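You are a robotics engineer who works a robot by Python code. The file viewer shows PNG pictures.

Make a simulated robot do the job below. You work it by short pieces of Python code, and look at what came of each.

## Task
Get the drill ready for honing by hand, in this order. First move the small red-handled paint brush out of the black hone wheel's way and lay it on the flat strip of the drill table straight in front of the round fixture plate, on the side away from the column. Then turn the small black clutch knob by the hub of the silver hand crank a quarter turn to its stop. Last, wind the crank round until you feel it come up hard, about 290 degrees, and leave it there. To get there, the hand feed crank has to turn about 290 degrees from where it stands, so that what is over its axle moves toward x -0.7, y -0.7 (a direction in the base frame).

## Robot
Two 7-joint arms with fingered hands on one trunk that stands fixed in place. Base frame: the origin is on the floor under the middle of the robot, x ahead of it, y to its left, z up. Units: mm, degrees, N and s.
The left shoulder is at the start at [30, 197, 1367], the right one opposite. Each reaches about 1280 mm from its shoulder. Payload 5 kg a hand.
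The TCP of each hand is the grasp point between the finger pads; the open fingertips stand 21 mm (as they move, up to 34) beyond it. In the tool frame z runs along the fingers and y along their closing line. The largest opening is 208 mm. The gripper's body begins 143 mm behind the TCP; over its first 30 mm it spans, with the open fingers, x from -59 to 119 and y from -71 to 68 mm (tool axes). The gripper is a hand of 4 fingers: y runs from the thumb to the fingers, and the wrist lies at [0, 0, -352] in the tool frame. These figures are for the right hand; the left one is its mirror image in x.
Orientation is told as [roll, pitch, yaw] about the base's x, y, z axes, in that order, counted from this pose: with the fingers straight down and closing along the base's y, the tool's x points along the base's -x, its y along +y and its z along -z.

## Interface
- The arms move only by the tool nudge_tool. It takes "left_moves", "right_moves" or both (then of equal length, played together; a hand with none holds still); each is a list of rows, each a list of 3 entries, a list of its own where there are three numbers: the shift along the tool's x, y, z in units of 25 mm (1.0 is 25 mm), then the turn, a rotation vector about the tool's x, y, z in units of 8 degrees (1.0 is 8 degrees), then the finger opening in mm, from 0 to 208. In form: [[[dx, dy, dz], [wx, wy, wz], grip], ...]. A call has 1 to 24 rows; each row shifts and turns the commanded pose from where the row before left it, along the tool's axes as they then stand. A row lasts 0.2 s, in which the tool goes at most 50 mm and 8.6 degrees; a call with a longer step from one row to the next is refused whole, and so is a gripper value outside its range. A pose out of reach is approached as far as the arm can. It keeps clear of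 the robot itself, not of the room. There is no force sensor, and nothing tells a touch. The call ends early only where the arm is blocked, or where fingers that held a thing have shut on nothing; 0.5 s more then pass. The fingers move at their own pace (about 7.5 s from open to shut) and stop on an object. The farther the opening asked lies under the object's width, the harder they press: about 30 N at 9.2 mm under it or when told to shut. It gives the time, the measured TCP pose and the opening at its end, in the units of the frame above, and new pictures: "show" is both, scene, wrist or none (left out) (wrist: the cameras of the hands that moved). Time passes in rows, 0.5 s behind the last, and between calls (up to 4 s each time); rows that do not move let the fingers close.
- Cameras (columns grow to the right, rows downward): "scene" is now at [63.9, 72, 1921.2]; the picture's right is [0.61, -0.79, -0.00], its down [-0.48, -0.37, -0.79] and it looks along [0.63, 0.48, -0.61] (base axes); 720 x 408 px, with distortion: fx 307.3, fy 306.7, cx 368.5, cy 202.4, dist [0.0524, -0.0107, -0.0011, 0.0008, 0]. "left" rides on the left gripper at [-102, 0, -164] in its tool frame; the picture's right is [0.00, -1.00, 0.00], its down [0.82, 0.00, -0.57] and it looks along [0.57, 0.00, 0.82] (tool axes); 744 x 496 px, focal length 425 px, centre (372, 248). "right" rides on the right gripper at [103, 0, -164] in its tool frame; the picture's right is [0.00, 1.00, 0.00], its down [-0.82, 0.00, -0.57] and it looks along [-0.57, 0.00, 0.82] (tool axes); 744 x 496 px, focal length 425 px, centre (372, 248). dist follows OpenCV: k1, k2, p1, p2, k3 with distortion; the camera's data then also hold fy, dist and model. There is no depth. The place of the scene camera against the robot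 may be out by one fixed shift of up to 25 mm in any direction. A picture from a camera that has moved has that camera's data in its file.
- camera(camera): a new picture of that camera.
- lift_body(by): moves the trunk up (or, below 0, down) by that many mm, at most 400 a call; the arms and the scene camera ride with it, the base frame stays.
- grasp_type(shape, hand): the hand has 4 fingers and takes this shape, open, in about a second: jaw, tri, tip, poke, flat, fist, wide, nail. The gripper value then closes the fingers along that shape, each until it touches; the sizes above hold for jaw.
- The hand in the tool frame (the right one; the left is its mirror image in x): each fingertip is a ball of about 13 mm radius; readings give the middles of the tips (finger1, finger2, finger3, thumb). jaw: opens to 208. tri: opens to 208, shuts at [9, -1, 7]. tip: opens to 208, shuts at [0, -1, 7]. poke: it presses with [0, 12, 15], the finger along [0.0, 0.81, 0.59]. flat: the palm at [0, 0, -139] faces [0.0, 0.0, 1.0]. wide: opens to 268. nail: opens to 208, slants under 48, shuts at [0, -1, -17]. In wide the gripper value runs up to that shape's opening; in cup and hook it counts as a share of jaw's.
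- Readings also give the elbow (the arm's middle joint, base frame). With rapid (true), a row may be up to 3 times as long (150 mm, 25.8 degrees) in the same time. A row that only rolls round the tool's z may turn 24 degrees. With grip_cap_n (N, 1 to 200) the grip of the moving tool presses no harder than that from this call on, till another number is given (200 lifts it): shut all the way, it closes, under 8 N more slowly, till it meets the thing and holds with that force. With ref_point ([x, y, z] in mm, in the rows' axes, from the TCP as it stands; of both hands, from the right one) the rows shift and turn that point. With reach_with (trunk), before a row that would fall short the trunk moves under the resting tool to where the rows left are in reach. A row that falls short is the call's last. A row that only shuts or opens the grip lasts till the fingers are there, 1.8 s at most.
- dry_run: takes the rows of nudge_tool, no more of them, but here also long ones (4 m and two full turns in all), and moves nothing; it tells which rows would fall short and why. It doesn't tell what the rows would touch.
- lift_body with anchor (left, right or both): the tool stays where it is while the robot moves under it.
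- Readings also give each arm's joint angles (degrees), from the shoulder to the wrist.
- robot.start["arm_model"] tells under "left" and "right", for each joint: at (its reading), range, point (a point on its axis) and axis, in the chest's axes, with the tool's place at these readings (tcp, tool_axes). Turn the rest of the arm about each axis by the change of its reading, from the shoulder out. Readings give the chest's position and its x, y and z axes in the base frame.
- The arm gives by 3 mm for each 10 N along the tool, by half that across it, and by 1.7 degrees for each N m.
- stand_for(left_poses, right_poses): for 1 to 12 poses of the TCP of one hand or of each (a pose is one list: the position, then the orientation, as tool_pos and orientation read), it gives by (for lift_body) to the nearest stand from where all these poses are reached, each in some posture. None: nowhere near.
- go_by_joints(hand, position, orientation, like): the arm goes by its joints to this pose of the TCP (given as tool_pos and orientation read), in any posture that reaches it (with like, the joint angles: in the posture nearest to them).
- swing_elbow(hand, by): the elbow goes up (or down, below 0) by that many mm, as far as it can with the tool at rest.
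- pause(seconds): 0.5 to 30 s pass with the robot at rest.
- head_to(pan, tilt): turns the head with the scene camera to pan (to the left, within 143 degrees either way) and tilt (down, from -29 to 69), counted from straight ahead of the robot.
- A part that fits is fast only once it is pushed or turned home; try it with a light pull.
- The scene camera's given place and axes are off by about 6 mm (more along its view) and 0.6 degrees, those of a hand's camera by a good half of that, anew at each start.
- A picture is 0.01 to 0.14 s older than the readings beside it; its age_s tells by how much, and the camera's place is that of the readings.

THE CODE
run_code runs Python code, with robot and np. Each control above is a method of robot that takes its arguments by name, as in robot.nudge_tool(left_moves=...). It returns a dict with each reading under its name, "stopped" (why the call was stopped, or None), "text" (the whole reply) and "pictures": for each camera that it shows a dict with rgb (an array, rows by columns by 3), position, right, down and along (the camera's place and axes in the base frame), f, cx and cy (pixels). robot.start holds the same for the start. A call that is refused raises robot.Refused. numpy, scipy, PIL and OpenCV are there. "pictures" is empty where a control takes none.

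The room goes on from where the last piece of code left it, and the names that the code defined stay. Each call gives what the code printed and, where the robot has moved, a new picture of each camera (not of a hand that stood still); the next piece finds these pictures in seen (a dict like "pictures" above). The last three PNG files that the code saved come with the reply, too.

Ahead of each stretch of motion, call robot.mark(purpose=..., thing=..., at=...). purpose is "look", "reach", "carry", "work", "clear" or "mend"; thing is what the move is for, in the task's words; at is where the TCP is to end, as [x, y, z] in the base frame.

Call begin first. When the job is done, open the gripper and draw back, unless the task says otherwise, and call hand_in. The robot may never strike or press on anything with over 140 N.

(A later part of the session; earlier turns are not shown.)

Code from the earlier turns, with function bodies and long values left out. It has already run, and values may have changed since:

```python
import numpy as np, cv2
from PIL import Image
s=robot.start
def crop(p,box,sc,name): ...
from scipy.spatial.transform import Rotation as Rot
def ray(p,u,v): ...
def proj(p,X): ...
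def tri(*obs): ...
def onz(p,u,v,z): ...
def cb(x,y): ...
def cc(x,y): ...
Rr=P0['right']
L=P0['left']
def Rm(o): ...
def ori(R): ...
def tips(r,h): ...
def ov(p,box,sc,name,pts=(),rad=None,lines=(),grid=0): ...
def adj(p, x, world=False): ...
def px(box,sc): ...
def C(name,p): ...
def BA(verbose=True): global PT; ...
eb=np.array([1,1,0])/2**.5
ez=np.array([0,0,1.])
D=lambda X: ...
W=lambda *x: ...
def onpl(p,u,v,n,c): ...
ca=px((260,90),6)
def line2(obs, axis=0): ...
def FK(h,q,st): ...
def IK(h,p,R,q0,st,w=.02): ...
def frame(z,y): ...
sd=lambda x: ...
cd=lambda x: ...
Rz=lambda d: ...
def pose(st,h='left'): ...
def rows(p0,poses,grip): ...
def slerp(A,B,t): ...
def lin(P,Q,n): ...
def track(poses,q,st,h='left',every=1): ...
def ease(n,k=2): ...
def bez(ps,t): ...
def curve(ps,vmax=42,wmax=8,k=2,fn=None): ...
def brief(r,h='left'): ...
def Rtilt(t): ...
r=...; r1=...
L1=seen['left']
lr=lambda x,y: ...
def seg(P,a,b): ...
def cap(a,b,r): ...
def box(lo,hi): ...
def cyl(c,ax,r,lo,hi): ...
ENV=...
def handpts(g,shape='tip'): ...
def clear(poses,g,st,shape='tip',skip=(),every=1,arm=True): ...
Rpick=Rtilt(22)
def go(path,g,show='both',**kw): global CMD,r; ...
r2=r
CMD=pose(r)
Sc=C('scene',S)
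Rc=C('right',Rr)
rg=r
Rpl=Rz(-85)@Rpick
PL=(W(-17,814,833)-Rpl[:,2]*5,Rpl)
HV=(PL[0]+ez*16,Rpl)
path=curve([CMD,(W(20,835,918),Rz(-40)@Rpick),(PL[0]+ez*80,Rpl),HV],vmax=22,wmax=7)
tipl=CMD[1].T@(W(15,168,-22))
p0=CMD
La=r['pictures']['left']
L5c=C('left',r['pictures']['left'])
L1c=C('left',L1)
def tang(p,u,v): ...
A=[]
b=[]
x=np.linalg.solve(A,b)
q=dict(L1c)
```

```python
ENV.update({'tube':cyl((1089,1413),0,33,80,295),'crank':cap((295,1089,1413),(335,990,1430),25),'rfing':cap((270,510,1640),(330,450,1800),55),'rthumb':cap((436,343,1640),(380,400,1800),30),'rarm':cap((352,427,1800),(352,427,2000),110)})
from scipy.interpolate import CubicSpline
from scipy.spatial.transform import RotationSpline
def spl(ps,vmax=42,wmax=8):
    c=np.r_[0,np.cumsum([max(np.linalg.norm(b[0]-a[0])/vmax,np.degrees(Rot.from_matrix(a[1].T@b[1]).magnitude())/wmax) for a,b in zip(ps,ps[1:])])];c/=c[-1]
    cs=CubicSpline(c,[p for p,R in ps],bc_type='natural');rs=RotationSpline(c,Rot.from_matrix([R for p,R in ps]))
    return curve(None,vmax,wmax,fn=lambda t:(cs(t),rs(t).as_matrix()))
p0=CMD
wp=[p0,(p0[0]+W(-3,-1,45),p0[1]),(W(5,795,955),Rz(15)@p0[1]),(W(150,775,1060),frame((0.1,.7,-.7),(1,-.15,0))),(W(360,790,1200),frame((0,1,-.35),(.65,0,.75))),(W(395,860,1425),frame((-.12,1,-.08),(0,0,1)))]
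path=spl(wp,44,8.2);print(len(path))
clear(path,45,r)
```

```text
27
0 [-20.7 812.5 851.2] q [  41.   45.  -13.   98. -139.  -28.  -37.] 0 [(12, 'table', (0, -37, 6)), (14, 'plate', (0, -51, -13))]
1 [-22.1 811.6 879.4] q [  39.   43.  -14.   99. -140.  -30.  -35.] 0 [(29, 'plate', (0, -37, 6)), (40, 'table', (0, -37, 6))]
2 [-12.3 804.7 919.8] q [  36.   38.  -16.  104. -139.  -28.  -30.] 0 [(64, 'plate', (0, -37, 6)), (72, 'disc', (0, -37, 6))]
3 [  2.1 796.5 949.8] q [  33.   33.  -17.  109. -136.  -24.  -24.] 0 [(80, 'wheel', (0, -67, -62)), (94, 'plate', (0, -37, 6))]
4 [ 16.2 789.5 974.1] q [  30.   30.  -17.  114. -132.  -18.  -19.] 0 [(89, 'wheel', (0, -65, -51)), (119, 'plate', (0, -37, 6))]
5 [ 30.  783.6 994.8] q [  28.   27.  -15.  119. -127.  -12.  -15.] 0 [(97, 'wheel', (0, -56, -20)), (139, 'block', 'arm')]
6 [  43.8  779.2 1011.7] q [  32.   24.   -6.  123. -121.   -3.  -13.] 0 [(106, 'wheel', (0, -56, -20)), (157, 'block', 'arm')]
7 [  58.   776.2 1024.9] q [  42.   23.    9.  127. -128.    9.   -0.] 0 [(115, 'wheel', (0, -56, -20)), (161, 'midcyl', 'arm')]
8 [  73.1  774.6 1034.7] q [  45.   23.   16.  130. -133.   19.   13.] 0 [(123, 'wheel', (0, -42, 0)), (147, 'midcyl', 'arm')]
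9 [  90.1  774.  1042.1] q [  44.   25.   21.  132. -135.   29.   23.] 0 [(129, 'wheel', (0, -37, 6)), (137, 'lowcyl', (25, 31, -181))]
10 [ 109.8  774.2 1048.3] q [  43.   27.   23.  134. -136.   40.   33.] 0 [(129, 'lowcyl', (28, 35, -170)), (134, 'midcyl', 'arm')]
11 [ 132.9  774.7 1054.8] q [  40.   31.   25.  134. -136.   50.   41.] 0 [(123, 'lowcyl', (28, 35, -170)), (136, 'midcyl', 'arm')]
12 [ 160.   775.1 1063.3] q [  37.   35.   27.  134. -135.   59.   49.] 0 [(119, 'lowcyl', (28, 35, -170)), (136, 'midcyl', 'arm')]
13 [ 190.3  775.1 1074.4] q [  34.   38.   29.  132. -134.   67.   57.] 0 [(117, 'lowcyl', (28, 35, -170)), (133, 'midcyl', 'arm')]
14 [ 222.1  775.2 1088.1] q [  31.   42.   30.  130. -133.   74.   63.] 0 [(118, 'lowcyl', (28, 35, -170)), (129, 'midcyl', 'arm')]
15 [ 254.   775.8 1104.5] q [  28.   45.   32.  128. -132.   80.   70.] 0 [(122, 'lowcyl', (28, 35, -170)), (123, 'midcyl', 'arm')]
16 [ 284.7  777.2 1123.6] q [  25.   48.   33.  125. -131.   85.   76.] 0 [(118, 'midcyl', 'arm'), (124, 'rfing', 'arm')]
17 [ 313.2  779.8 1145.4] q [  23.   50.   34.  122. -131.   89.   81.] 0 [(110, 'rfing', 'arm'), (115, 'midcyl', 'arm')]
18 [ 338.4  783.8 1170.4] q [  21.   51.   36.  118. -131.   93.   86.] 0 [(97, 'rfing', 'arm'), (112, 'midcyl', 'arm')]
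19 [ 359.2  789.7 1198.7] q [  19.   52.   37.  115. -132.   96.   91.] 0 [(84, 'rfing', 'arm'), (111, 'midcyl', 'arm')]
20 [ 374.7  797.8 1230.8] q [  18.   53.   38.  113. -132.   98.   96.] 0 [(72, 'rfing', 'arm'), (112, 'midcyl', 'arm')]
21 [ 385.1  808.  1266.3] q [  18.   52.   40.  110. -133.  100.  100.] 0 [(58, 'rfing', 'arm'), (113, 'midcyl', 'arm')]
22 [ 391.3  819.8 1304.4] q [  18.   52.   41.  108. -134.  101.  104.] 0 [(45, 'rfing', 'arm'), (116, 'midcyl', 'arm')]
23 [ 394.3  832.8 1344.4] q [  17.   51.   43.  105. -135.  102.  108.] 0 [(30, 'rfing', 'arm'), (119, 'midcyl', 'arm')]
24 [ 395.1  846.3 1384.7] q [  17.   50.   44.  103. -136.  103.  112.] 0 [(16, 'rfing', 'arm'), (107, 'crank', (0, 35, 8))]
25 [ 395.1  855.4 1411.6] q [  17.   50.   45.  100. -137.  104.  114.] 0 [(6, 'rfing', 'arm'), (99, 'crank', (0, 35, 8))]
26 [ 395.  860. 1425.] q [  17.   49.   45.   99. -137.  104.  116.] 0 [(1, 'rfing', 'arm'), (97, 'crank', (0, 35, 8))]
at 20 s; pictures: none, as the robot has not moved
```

```python
p0=CMD
UP=(p0[0]+W(-3,-2,62),p0[1])
robot.mark(purpose='clear',thing='small red-handled paint brush',at=list(UP[0]))
go([(p0[0]+(UP[0]-p0[0])*t,p0[1]) for t in (.17,.55,1)],42,show='wrist')
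Lb=r['pictures']['left'];Image.fromarray(Lb['rgb']).save('a.png')
wp=[CMD,(W(5,795,960),Rz(17)@p0[1]),(W(150,775,1060),frame((0.1,.7,-.7),(1,-.15,0))),(W(355,795,1195),frame((0,1,-.35),(.65,0,.75))),(W(400,840,1330),frame((-.05,1,-.17),(0.22,0,1)))]
path=spl(wp,44,8.2);n=len(path);print(n)
PR=pose(r,'right');pr=[(PR[0]+np.array([0,-200,0])*t,PR[1]) for t in np.r_[ease(12,3),np.ones(n-12)]]
rwl=rows(CMD,path,55);rwr=rows(PR,pr,208)
d=robot.dry_run(left_moves=rwl,right_moves=rwr);print(d['text'])
ENV['rfing']=cap((411,369,1640),(471,309,1800),55);ENV['rthumb']=cap((577,202,1640),(521,259,1800),30);ENV['rarm']=cap((493,286,1800),(493,286,2000),110)
clear(path,55,r,every=3)
```

```text
stopped None t 20.9 tcp(abz) [-23.1 809.1 900.8] z [ 0.37   0.032 -0.928] y [ 0.085 -0.996  0.   ] grip 41.9
 tips [[-36.8, 164.8, -20.7], [-0.1, 34.5, 9.0], [36.7, 163.6, -18.7], [0.2, -36.8, 5.8]] q [38.5, 39.4, -14.5, 101.8, -141.3, -29.5, -34.0] elbow [-164.5  569.6 1615.5] chest [3.5, 2.6, 1365.5]
24
every row is in reach
left fingertips at the last pose, as now bent (base frame): [[935.0, 265.0, 1482.0], [892.0, 315.0, 1361.0], [884.0, 316.0, 1498.0], [871.0, 315.0, 1293.0]]
right fingertips at the last pose, as now bent (base frame): [[511.0, -30.0, 1640.0], [548.0, -30.0, 1640.0], [585.0, -30.0, 1640.0], [548.0, -265.0, 1643.0]]
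0 [-17.8 807.8 909.1] q [  38.   39.  -15.  102. -140.  -29.  -32.] 0 [(51, 'plate', (0, -42, 6)), (61, 'disc', (0, -42, 6))]
3 [ 15.7 790.3 978.5] q [  30.   29.  -16.  115. -131.  -17.  -18.] 0 [(88, 'wheel', (0, -65, -41)), (121, 'disc', (0, -42, 6))]
6 [  58.6  779.7 1021.7] q [  48.   24.   16.  127. -132.   14.    4.] 0 [(111, 'wheel', (0, -51, -7)), (164, 'midcyl', 'arm')]
9 [ 115.6  775.6 1047.5] q [  46.   30.   28.  134. -136.   44.   33.] 0 [(130, 'lowcyl', (28, 35, -170)), (134, 'wheel', (0, -42, 6))]
12 [ 195.8  774.9 1078.2] q [  36.   40.   33.  132. -133.   71.   56.] 0 [(116, 'lowcyl', (28, 35, -170)), (132, 'midcyl', 'arm')]
15 [ 285.8  779.5 1126.7] q [  27.   50.   37.  124. -132.   88.   75.] 0 [(113, 'midcyl', 'arm'), (128, 'lowcyl', (28, 35, -170))]
18 [ 356.9  795.9 1198.1] q [  22.   54.   40.  115. -134.   98.   90.] 0 [(101, 'midcyl', 'arm'), (142, 'lowcyl', (28, -35, -170))]
21 [ 392.5  827.7 1295. ] q [  21.   54.   45.  108. -138.  102.  104.] 0 [(99, 'midcyl', 'arm'), (130, 'crank', (37, 163, -19))]
23 [ 400.  840. 1330.] q [  21.   54.   46.  105. -139.  103.  108.] 0 [(100, 'midcyl', 'arm'), (127, 'crank', (0, 40, 8))]
at 21 s; pictures: scene, left, a.png
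```

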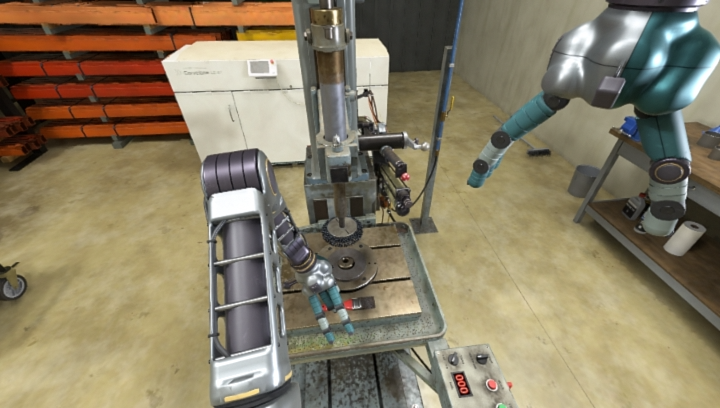

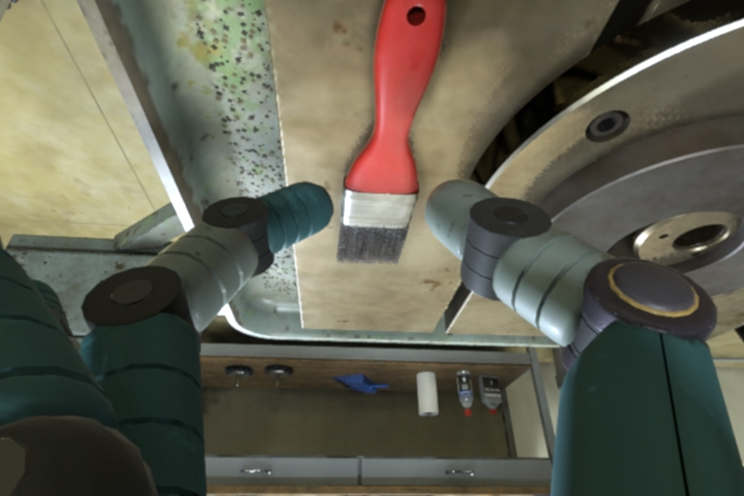

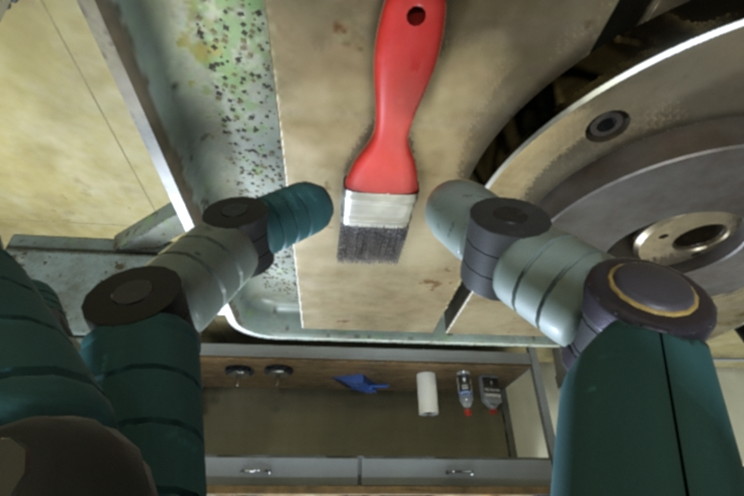

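```python
wp=[CMD,(W(15,795,970),Rz(20)@p0[1]),(W(200,775,1080),frame((0.1,.7,-.7),(1,-.15,0))),(W(365,795,1215),frame((0,1,-.35),(.65,0,.75))),(W(395,850,1415),frame((-.08,1,-.06),(0.08,0,1)))]
path=spl(wp,48,8.45);n=len(path);print(n)
pr=[(PR[0]+np.array([0,-200,0])*t,PR[1]) for t in np.r_[ease(12,3),np.ones(n-12)]]
rwl=rows(CMD,path,75);rwr=rows(PR,pr,208)
clear(path,75,r,every=3)
d=robot.dry_run(left_moves=rwl,right_moves=rwr);print(d['text'])
if n<=24 and 'every row is in reach' in d['text']:
    robot.mark(purpose='reach',thing='small black clutch knob',at=list(W(321,1082,1412)))
    r=robot.nudge_tool(left_moves=rwl,right_moves=rwr,show='both');brief(r);CMD=path[-1] if not r['stopped'] else pose(r);r6=r
```

```text
24
0 [-17.2 808.1 909.6] q [  38.   39.  -15.  102. -140.  -29.  -32.] 0 [(47, 'plate', (0, -52, 6)), (53, 'disc', (0, -52, 6))]
3 [ 26.1 791.8 984.3] q [  28.   29.  -17.  115. -131.  -16.  -15.] 0 [(79, 'wheel', (0, -69, -30)), (120, 'disc', (0, -52, 6))]
6 [  94.4  780.5 1036.3] q [  37.   24.   10.  127. -130.   15.    9.] 0 [(108, 'wheel', (0, -56, 0)), (128, 'midcyl', 'arm')]
9 [ 175.8  775.5 1070.6] q [  30.   30.   20.  131. -130.   46.   39.] 0 [(101, 'lowcyl', (25, 31, -181)), (107, 'midcyl', 'arm')]
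12 [ 260.8  775.6 1107.9] q [  21.   40.   24.  126. -126.   70.   62.] 0 [(108, 'lowcyl', (28, -35, -170)), (121, 'midcyl', 'arm')]
15 [ 332.6  783.5 1163.4] q [  15.   47.   27.  119. -126.   84.   82.] 0 [(125, 'midcyl', 'arm'), (131, 'lowcyl', (28, -35, -170))]
18 [ 376.9  804.2 1251. ] q [  12.   48.   30.  112. -128.   93.  100.] 0 [(134, 'midcyl', 'arm'), (137, 'midcyl', (28, 35, -170))]
21 [ 392.6  837.6 1371.7] q [  11.   46.   34.  106. -132.   98.  114.] 0 [(115, 'crank', (0, 50, 8)), (115, 'rfing', 'arm')]
23 [ 395.  850. 1415.] q [  11.   45.   35.  103. -133.   99.  118.] 0 [(101, 'rfing', 'arm'), (109, 'crank', (0, 50, 8))]
every row is in reach
left fingertips at the last pose, as now bent (base frame): [[913.0, 280.0, 1576.0], [890.0, 327.0, 1448.0], [858.0, 329.0, 1582.0], [881.0, 325.0, 1377.0]]
right fingertips at the last pose, as now bent (base frame): [[511.0, -30.0, 1640.0], [548.0, -30.0, 1640.0], [585.0, -30.0, 1640.0], [548.0, -265.0, 1643.0]]
stopped None t 27.1 tcp(abz) [ 396.7  848.5 1416.6] z [-0.08   0.995 -0.061] y [0.077 0.067 0.995] grip 74.1
 tips [[-36.8, 164.8, -20.7], [-0.7, 51.3, 8.6], [36.7, 163.6, -18.7], [-0.1, -53.4, 5.9]] q [12.1, 45.2, 36.5, 103.4, -133.8, 100.5, 117.4] elbow [  26.7  523.6 1642.2] chest [5.1, -0.2, 1366.2]
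at 27 s; pictures: scene, right, left
```

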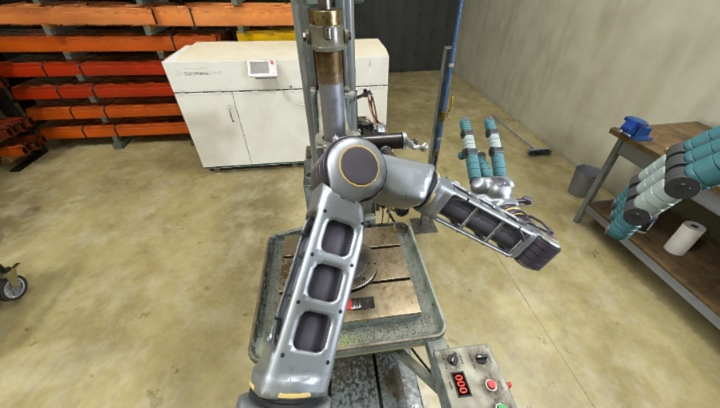

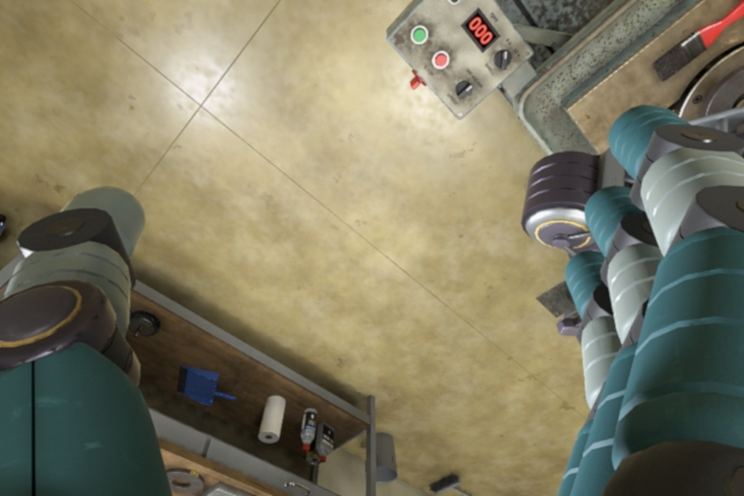

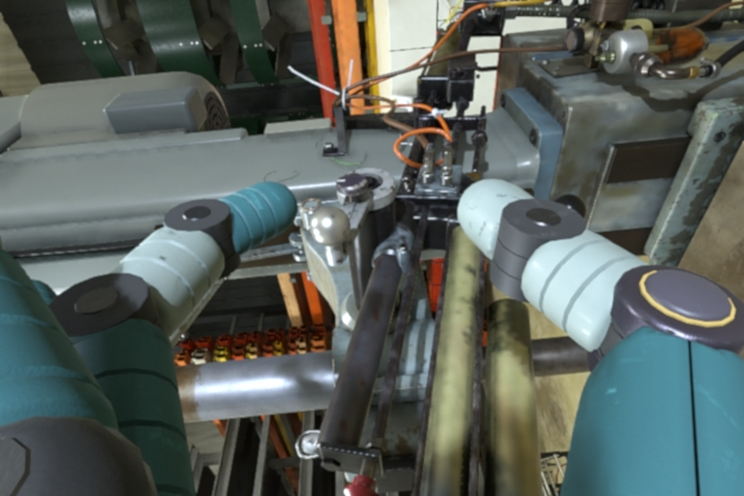

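```python
L6=r['pictures']['left'];L6c=C('left',L6)
ov(L6,(290,155,410,275),10,'a.png',grid=10)
Image.fromarray(L6['rgb']).crop((200,100,560,496)).rotate(-90,expand=True).resize((1188,1080),Image.BICUBIC).save('b.png')
for n,a,b in [('ball',(425.1,145.7),(328.5,225.5)),('knob',(416.2,140.3),(352,183)),('red',(405,176.2),(360,491))]:
    X,e=tri((Sc,*a),(L6c,*b));print(n,D(X),e)
```

```text
ball [ 315.4  964.3 1448.1] [0.5, 0.5]
knob [ 306.7 1041.1 1429.1] [1.7, 1.7]
red [ 211.9  808.4 1439.1] [0.4, 0.4]
at 27 s; pictures: a.png, b.png
```

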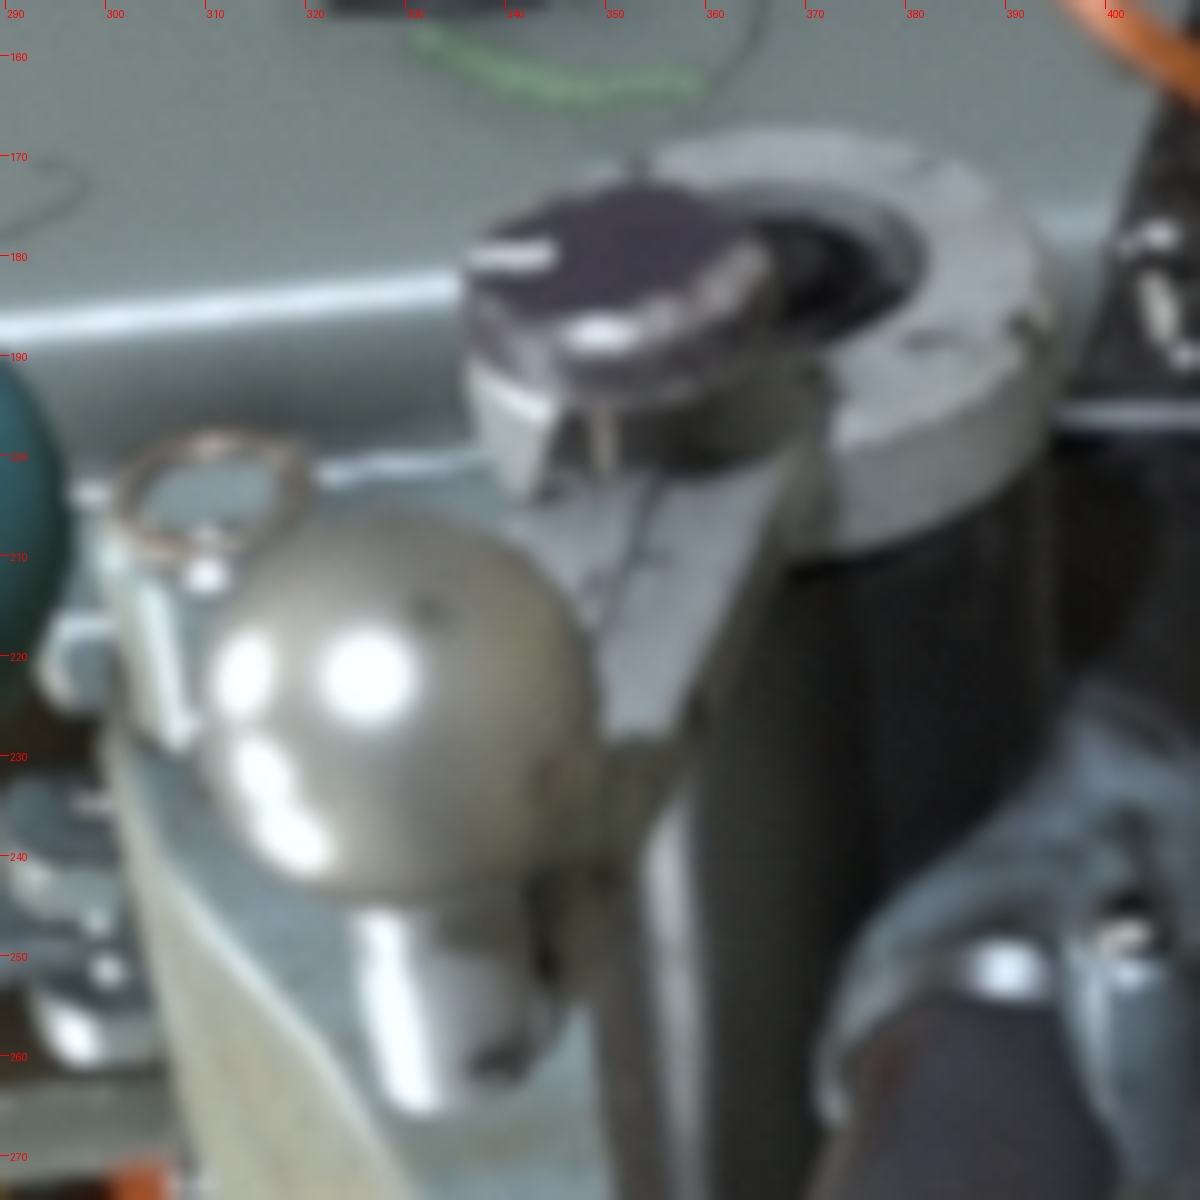

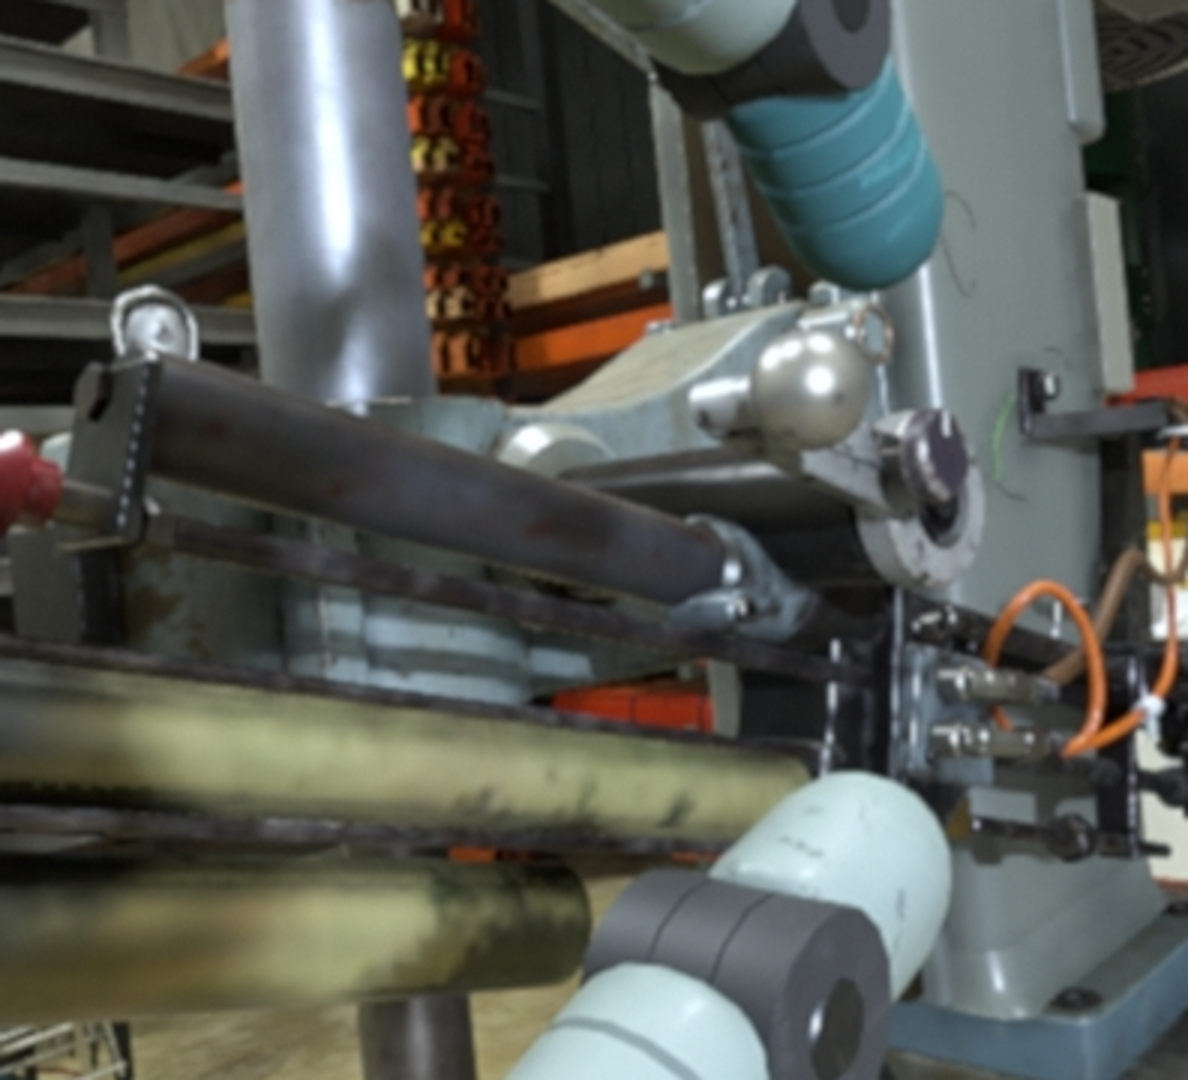

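```python
def circ(a,b,z,rad,n=40): return np.array([W(a,b+rad*cd(t),z+rad*sd(t)) for t in np.linspace(0,360,n)])
X,e=tri((Sc,407,139.8),(L6c,367,184));print('hub face',D(X),e)
HUB=D(X);KN=np.array([306.7,1041.1,1429.1]);BALL=np.array([315.4,964.3,1448.1])
print(np.hypot(*(BALL-HUB)[1:]),np.degrees(np.arctan2((BALL-HUB)[2],-(BALL-HUB)[1])))
ls=[circ(*HUB,30),circ(KN[0]+5,*KN[1:],14.5),circ(KN[0]-5,*KN[1:],14.5)]
ov(L6c,(290,155,410,275),8,'a.png',[W(BALL)],16,ls)
ov(Sc,(390,122,440,160),20,'b.png',[W(BALL)],16,ls)
def Rh(th,ph): return frame((-sd(ph),cd(ph)*cd(th),-cd(ph)*sd(th)),(0,sd(th),cd(th)))
PC=np.array([-1,-1,7.])
def Ph(c,th,ph): R=Rh(th,ph);return (W(c)-R@PC,R)
def handpts(g,shape='tip'):
    H=[]
    def chain(ps,rad):
        rad=np.broadcast_to(rad,(len(ps),))
        for a,b,r0,r1 in zip(ps,ps[1:],rad,rad[1:]):
            for t in np.linspace(0,1,7): H.append([*(np.array(a)*(1-t)+np.array(b)*t),r0*(1-t)+r1*t])
    for x in (-37,0,37):
        if x==0 or shape=='jaw' or (shape=='tri' and x==-37): chain([(x,g/2+13,8),(x,41+.4*g,-12),(x,66+.24*g,-62),(x,48,-139)],[13,15,15,16])
        else:
            chain([(x,163,-19),(x,112,-80),(x,48,-139)],15);chain([(x,124,6),(x,100,-70),(x,48,-139)],15)
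    chain([(0,-g/2-15,6),(0,-36-.4*g,-20),(0,-71-.25*g,-68),(0,-48,-139)],[15,18,21,21])
    for x in (-28,28):
        for yy in (-35,35): chain([(x,yy,-170),(x*.6,yy*.6,-215)],35)
    chain([(0,0,-230),(0,0,-352)],52)
    chain([(-50,0,-200),(-104,0,-166)],18)
    return np.array(H)
ENV.update({'upcyl':cap((212,808,1439),(212,1110,1362),26),'midcyl':cap((212,750,1385),(212,1180,1255),28),'lowcyl':cap((212,805,1316),(212,1046,1255),28),'tube':cyl(HUB[1:],0,31,80,HUB[0]+3),
 'crank':cap((275,*KN[1:]),(276,*BALL[1:]),14),'stem':cap((280,*BALL[1:]),BALL,9),'ball':cap(BALL,BALL,16.5),'knob':cyl(KN[1:],0,14.5,KN[0]-5,KN[0]+5)})
PREK=Ph(KN+(48,-4,0),-12,25)
path=curve([CMD,Ph((395,990,1425),-6,17),PREK],vmax=32)
clear(path,60,r)
print();clear(lin(PREK,Ph(KN+(1,0,0),-12,25),3),48,r)
print();clear([Ph(KN+(1,0,0),t,25) for t in range(-30,61,10)],29,r,skip=('knob',))
```

```text
hub face [ 283.  1076.6 1414.9] [2.0, 2.0]
117.08977183115044 16.45618315016638
0 [ 395.   860.4 1415.8] q [  12.   46.   36.  101. -135.  100.  118.] 0 [(95, 'ball', (0, 43, 8)), (103, 'stem', (0, 43, 8))]
1 [ 394.7  881.2 1417.4] q [  12.   48.   34.   98. -136.  100.  118.] 0 [(81, 'ball', (0, 43, 8)), (88, 'stem', (0, 43, 8))]
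2 [ 392.9  912.4 1419.8] q [  11.   51.   32.   92. -138.  101.  118.] 0 [(61, 'ball', (0, 43, 8)), (69, 'stem', (0, 43, 8))]
3 [ 389.3  943.5 1422.2] q [  11.   54.   30.   85. -140.  101.  118.] 0 [(47, 'ball', (0, 43, 8)), (55, 'stem', (0, 43, 8))]
4 [ 383.   974.1 1424.5] q [  10.   57.   29.   78. -142.  101.  118.] 0 [(40, 'ball', (0, 43, 8)), (48, 'stem', (0, 43, 8))]
5 [ 372.9 1003.6 1426.7] q [  10.   61.   27.   70. -144.  100.  117.] 0 [(41, 'ball', (0, 46, 4)), (49, 'stem', (0, 46, 4))]
6 [ 363.  1021.9 1428.1] q [   9.   63.   26.   64. -144.  100.  117.] 0 [(42, 'knob', (0, -45, 6)), (43, 'ball', (0, 57, -5))]
7 [ 356.8 1030.3 1428.7] q [   9.   64.   25.   61. -145.  100.  117.] 0 [(36, 'knob', (0, -45, 6)), (42, 'ball', (0, 70, -28))]

0 [ 341.1 1031.6 1428.7] q [  11.   63.   25.   64. -145.  101.  118.] 0 [(20, 'knob', (0, -39, 6)), (30, 'ball', (0, 68, -37))]
1 [ 325.4 1032.9 1428.7] q [  12.   61.   25.   67. -145.  101.  120.] 0 [(11, 'knob', (0, -39, 6)), (21, 'ball', (0, 68, -37))]
2 [ 309.8 1034.3 1428.7] q [  13.   60.   25.   70. -145.  101.  121.] 0 [(7, 'tube', (0, -39, 6)), (9, 'knob', (0, -39, 6))]

0 [ 309.8 1034.7 1426.6] q [  12.   68.   18.   61. -156.  107.  131.] 0 [(-11, 'ball', (0, 66, -45)), (-4, 'stem', (0, 66, -45))]
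1 [ 309.8 1034.4 1427.7] q [  13.   63.   22.   67. -150.  104.  126.] 0 [(1, 'ball', (0, 66, -45)), (6, 'tube', (0, -29, 6))]
2 [ 309.8 1034.3 1428.9] q [  13.   59.   26.   70. -143.  100.  119.] 0 [(7, 'tube', (0, -29, 6)), (13, 'ball', (0, 66, -45))]
3 [ 309.8 1034.3 1430.1] q [  14.   56.   30.   70. -136.   97.  111.] 0 [(8, 'tube', (0, -29, 6)), (14, 'crank', (0, -29, 6))]
4 [ 309.8 1034.6 1431.3] q [  14.   54.   34.   68. -128.   94.  102.] 0 [(10, 'tube', (0, -29, 6)), (14, 'crank', (0, -29, 6))]
5 [ 309.8 1035.1 1432.4] q [  14.   54.   38.   62. -121.   93.   92.] 0 [(12, 'tube', (0, -29, 6)), (14, 'crank', (0, -29, 6))]
6 [ 309.8 1035.7 1433.3] q [  13.   55.   41.   54. -114.   93.   80.] 0 [(11, 'tube', (0, 27, 8)), (13, 'crank', (0, -29, 6))]
7 [ 309.8 1036.6 1434.2] q [  10.   58.   43.   39. -110.   94.   66.] 0 [(3, 'ball', (0, -62, -44)), (9, 'tube', (0, 27, 8))]
8 [ 309.8 1037.5 1434.9] q [   1.   66.   43.   11. -107.   94.   45.] 9 [(-10, 'ball', (0, -62, -44)), (-2, 'stem', (0, -62, -44))]
9 [ 309.8 1038.6 1435.5] q [   2.   65.   43.   11. -101.   97.   40.] 37 [(-20, 'ball', (0, -62, -44)), (-12, 'stem', (0, -62, -44))]
at 27 s; pictures: a.png, b.png
```

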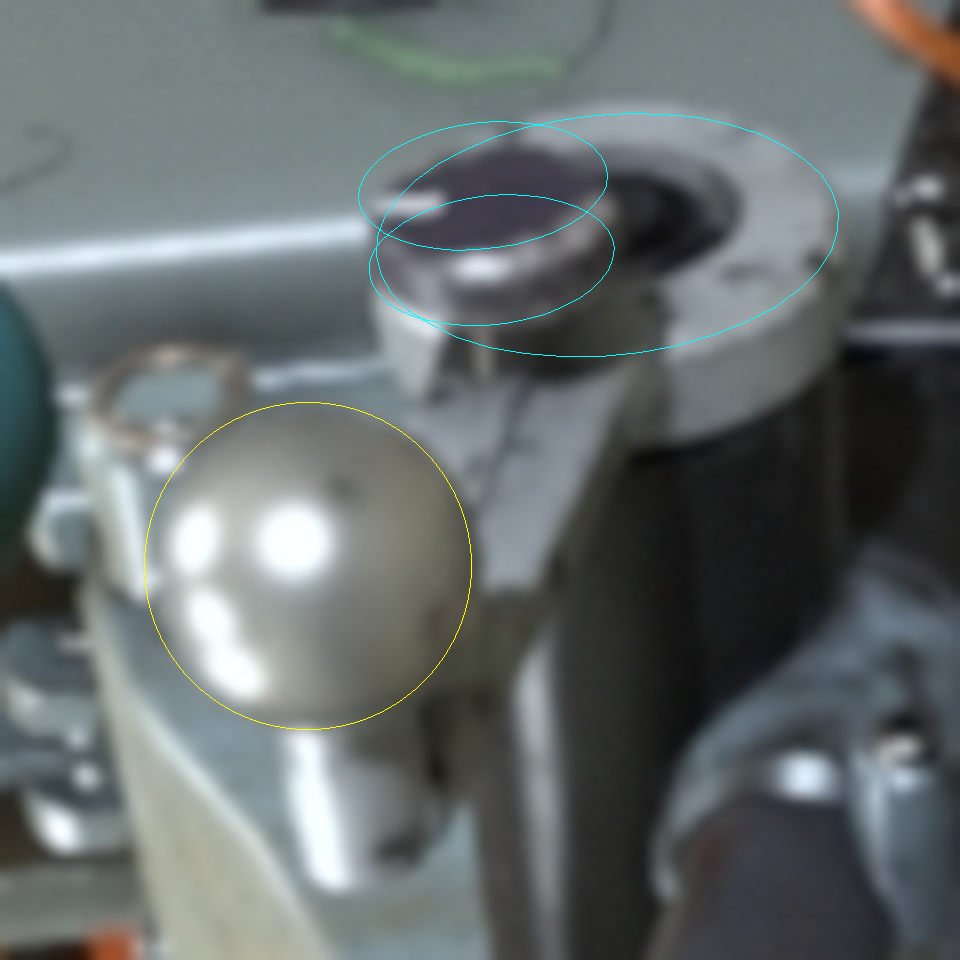

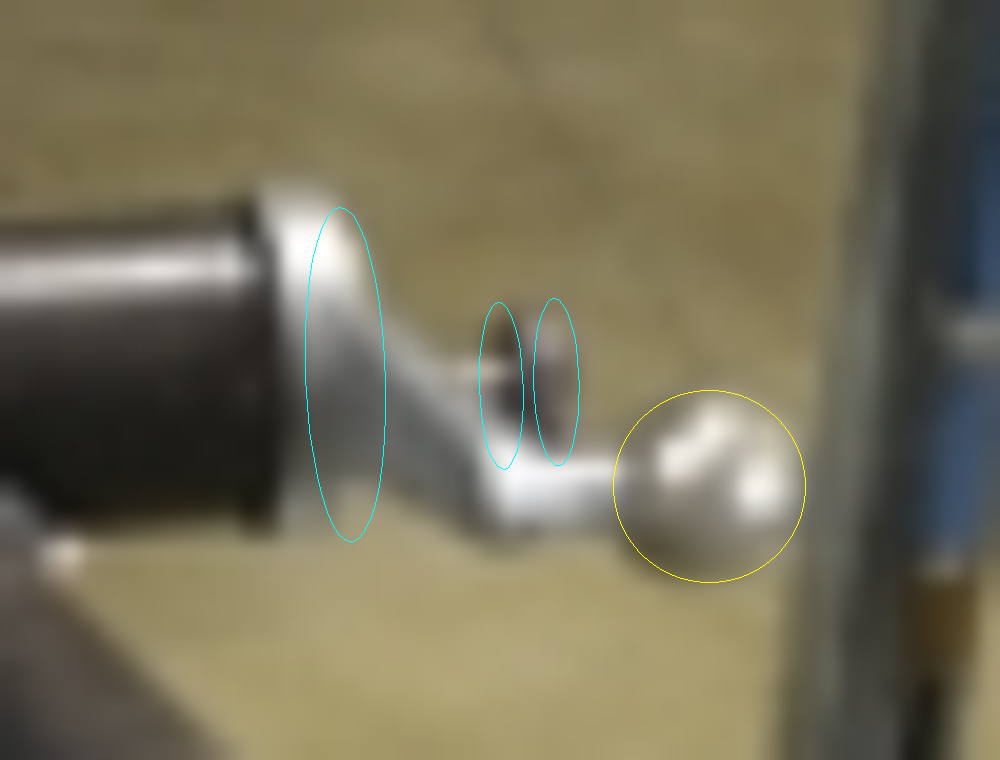

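```python
PREK=Ph(KN+(42,-3,0),-14,26)
path=curve([CMD,Ph((395,990,1425),-7,18),PREK],vmax=32)
robot.mark(purpose='reach',thing='small black clutch knob',at=list(Ph(KN,-14,26)[0]))
go(path,52);r7=r
L7=r['pictures']['left'];L7c=C('left',L7)
ov(L7c,(220,170,520,470),4,'a.png',grid=20)
ov(L7c,(220,170,520,470),3,'b.png',[W(BALL)],16,ls,grid=20)
```

```text
stopped None t 29.2 tcp(abz) [ 351.1 1030.  1426.9] z [-0.441  0.87   0.22 ] y [ 0.003 -0.244  0.97 ] grip 51.6
 tips [[-36.8, 164.8, -20.7], [0.4, 39.2, 7.0], [36.5, 162.4, -18.8], [0.4, -40.5, 5.5]] q [3.9, 63.1, 13.3, 61.3, -136.4, 98.7, 122.7] elbow [ 141.3  531.7 1527.7] chest [6.1, 0.3, 1364.2]
at 29 s; pictures: scene, left, a.png, b.png
```

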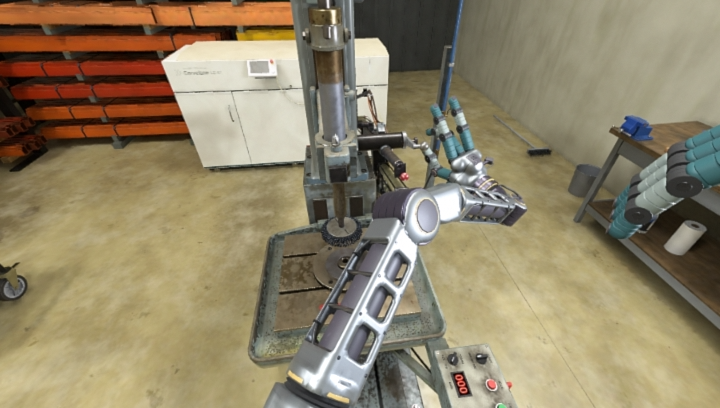

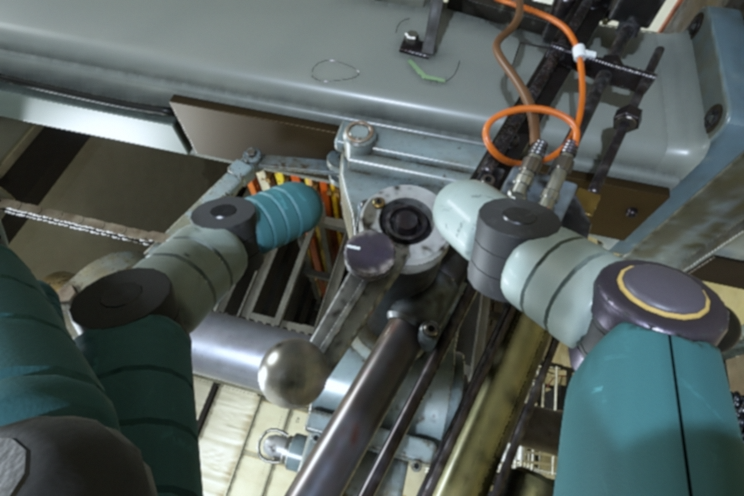

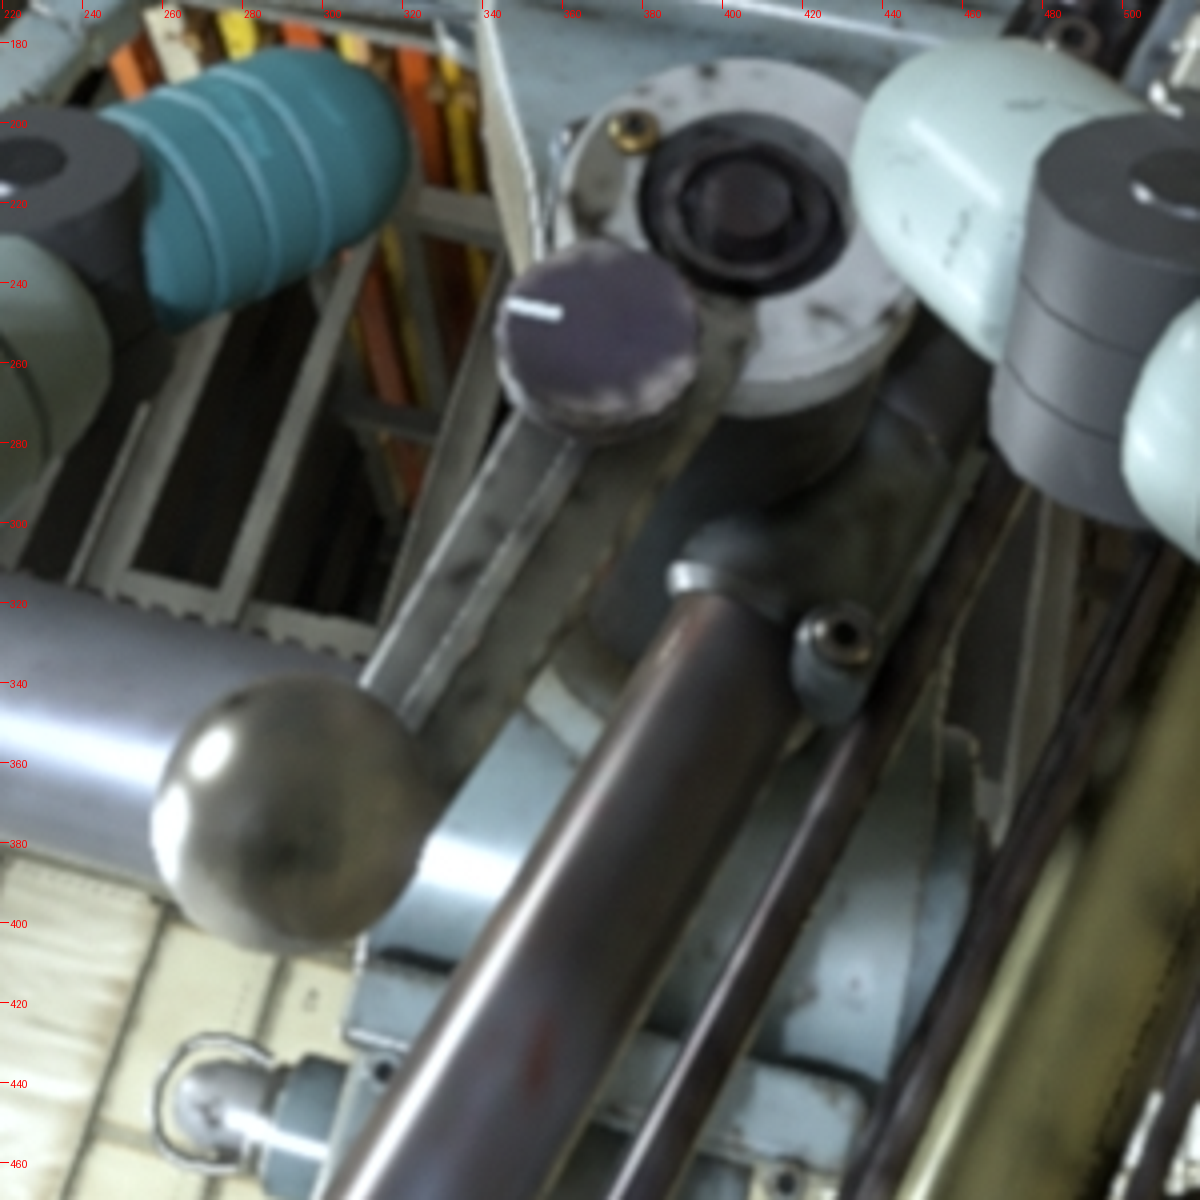

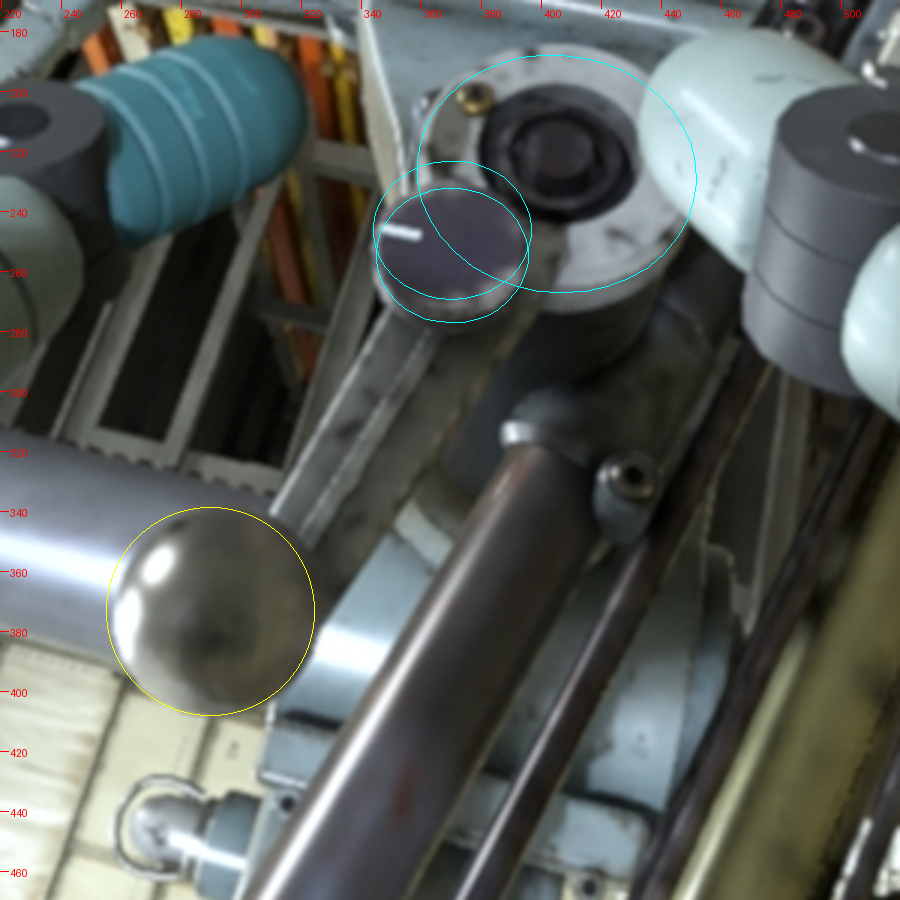

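```python
a6=px((290,155),10);a7=px((220,170),4)
def camfrom(st):
    # camera pose = mean of the reported one and the one implied by the TCP reading
    p,R=pose(st);c=dict(st['pictures']['left'])
    A=np.stack([c['right'],c['down'],c['along']],1)
    c['position']=(np.array(c['position'])+p+R@MT)/2
    A=slerp(Rot.from_matrix(A).as_matrix(),R@MR,.5);c['right'],c['down'],c['along']=A.T
    return C('left',c)
sts=[s,r1,r2,rg,r6,r7];ts=[];Rs=[]
for st in sts:
    p,R=pose(st);c=st['pictures']['left'];ts.append(R.T@(c['position']-p));Rs.append(R.T@np.stack([c['right'],c['down'],c['along']],1))
print(np.array(ts));MT=np.mean(ts,0);MR=Rot.from_matrix(Rs).mean().as_matrix()
for A6,A7 in [(L6c,L7c),(camfrom(r6),camfrom(r7))]:
    for n,a,b in [('mark in',(556,255),(561,314)),('mark out',(470,257),(509,303)),('face',(610,253),(597,322.5)),('mid',(621,291),(598,342)),('ball',(396,707),(287,811)),('hub',(775,268),(745,205))]:
        X,e=tri((A6,*a6(*a)),(A7,*a7(*b)));print(n,D(X),e)
A7=camfrom(r7)
ov(A7,(220,160,520,290),4,'a.png',tips(r7,'left'),13)
S7c=C('scene',r7['pictures']['scene']);ov(S7c,(390,95,480,185),12,'b.png',list(tips(r7,'left'))+[W(BALL)],13)
```

```text
[[-102.7    1.8 -162.8]
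 [-101.7   -0.6 -162.3]
 [-101.5    1.7 -163.9]
 [-101.5   -0.7 -161.8]
 [-102.9   -0.8 -162.1]
 [-103.4   -0.8 -164. ]]
mark in [ 311.3 1038.3 1434. ] [0.4, 0.4]
mark out [ 312.1 1037.8 1441.5] [0.1, 0.1]
face [ 310.8 1038.5 1429. ] [0.3, 0.3]
mid [ 307.4 1037.4 1428.5] [0.5, 0.5]
ball [ 314.9  965.  1447.5] [0.2, 0.2]
hub [ 283.1 1079.9 1414.1] [1.1, 1.1]
mark in [ 311.2 1038.  1434.6] [0.4, 0.4]
mark out [ 312.1 1037.5 1442.1] [0.1, 0.1]
face [ 310.7 1038.2 1429.6] [0.4, 0.4]
mid [ 307.3 1037.1 1429.1] [0.5, 0.5]
ball [ 314.6  965.  1448.1] [0.2, 0.2]
hub [ 283.2 1079.4 1414.8] [1.2, 1.2]
at 29 s; pictures: a.png, b.png
```

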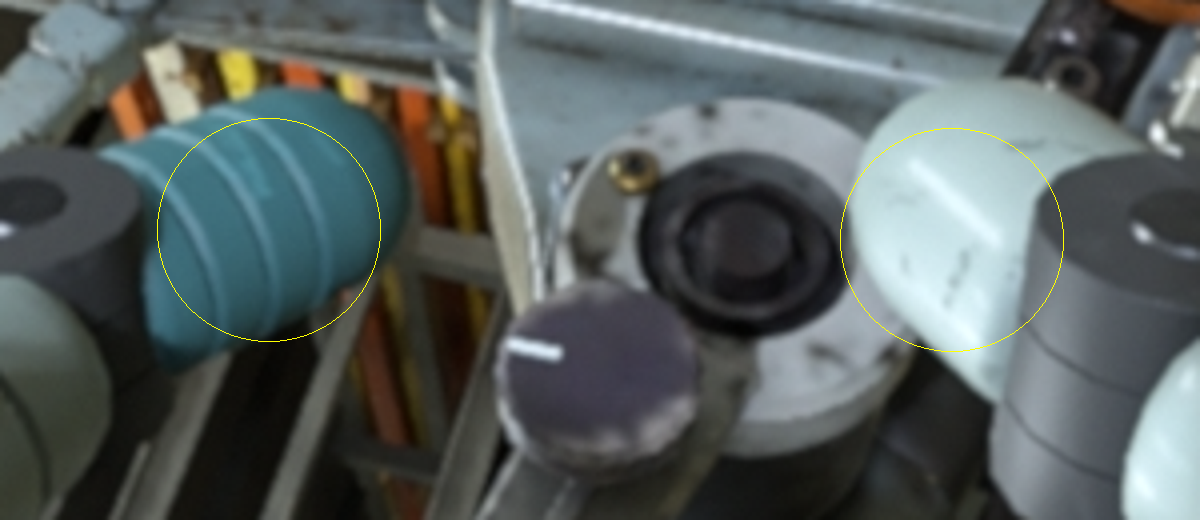

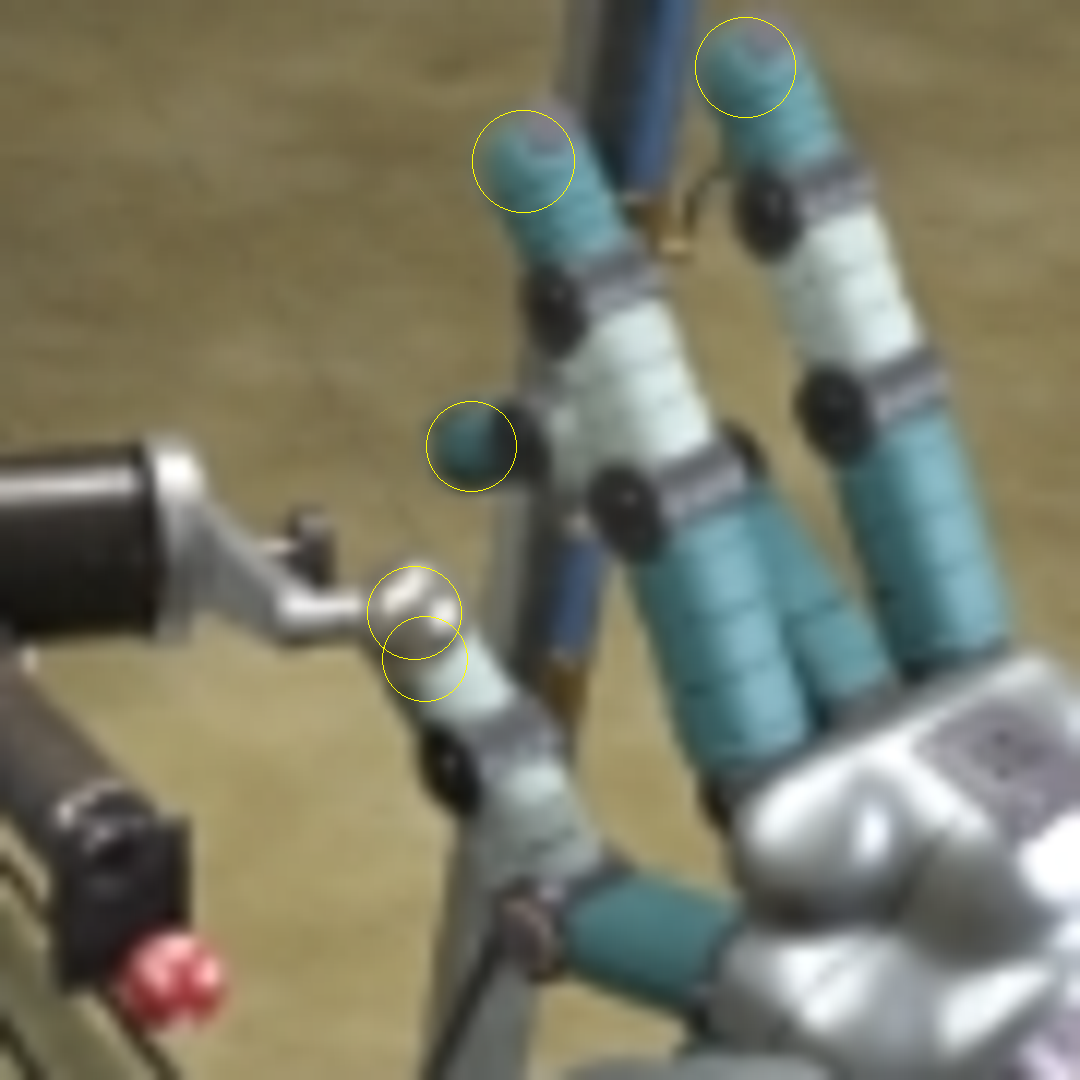

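```python
def rawcam(st):
    p,R=pose(st);c=dict(st['pictures']['left'])
    A=np.stack([c['right'],c['down'],c['along']],1)
    c['position']=(np.array(c['position'])+p+R@MT)/2
    A=slerp(Rot.from_matrix(A).as_matrix(),R@MR,.5);c['right'],c['down'],c['along']=A.T
    return c
def toolcam(pic):
    c=dict(pic);c['position']=MT;c['right'],c['down'],c['along']=MR.T;return c
print(MT,MR*100)
ov(C('left',toolcam(L)),(40,80,200,300),5,'a.png',np.array([[-37,117,8],[0,117,8],[37,117,8.]]),13,grid=10)
q=dict(Rr);q['rgb']=Rr['rgb'][:,::-1].copy()
q['position']=np.array([-103,0,-164.]);q['right']=np.array([0,-1,0.]);q['down']=np.array([.8212,0,-.5707]);q['along']=np.array([.5707,0,.8212])
ov(q,(40,80,200,300),5,'b.png',np.array([[-37,117,8],[0,117,8],[37,117,8.]]),13,grid=10)
```

```text
[-102.3    0.1 -162.8] [[  -0.4   82.1   57.1]
 [-100.    -0.3   -0.2]
 [   0.   -57.1   82.1]]
at 29 s; pictures: a.png, b.png
```

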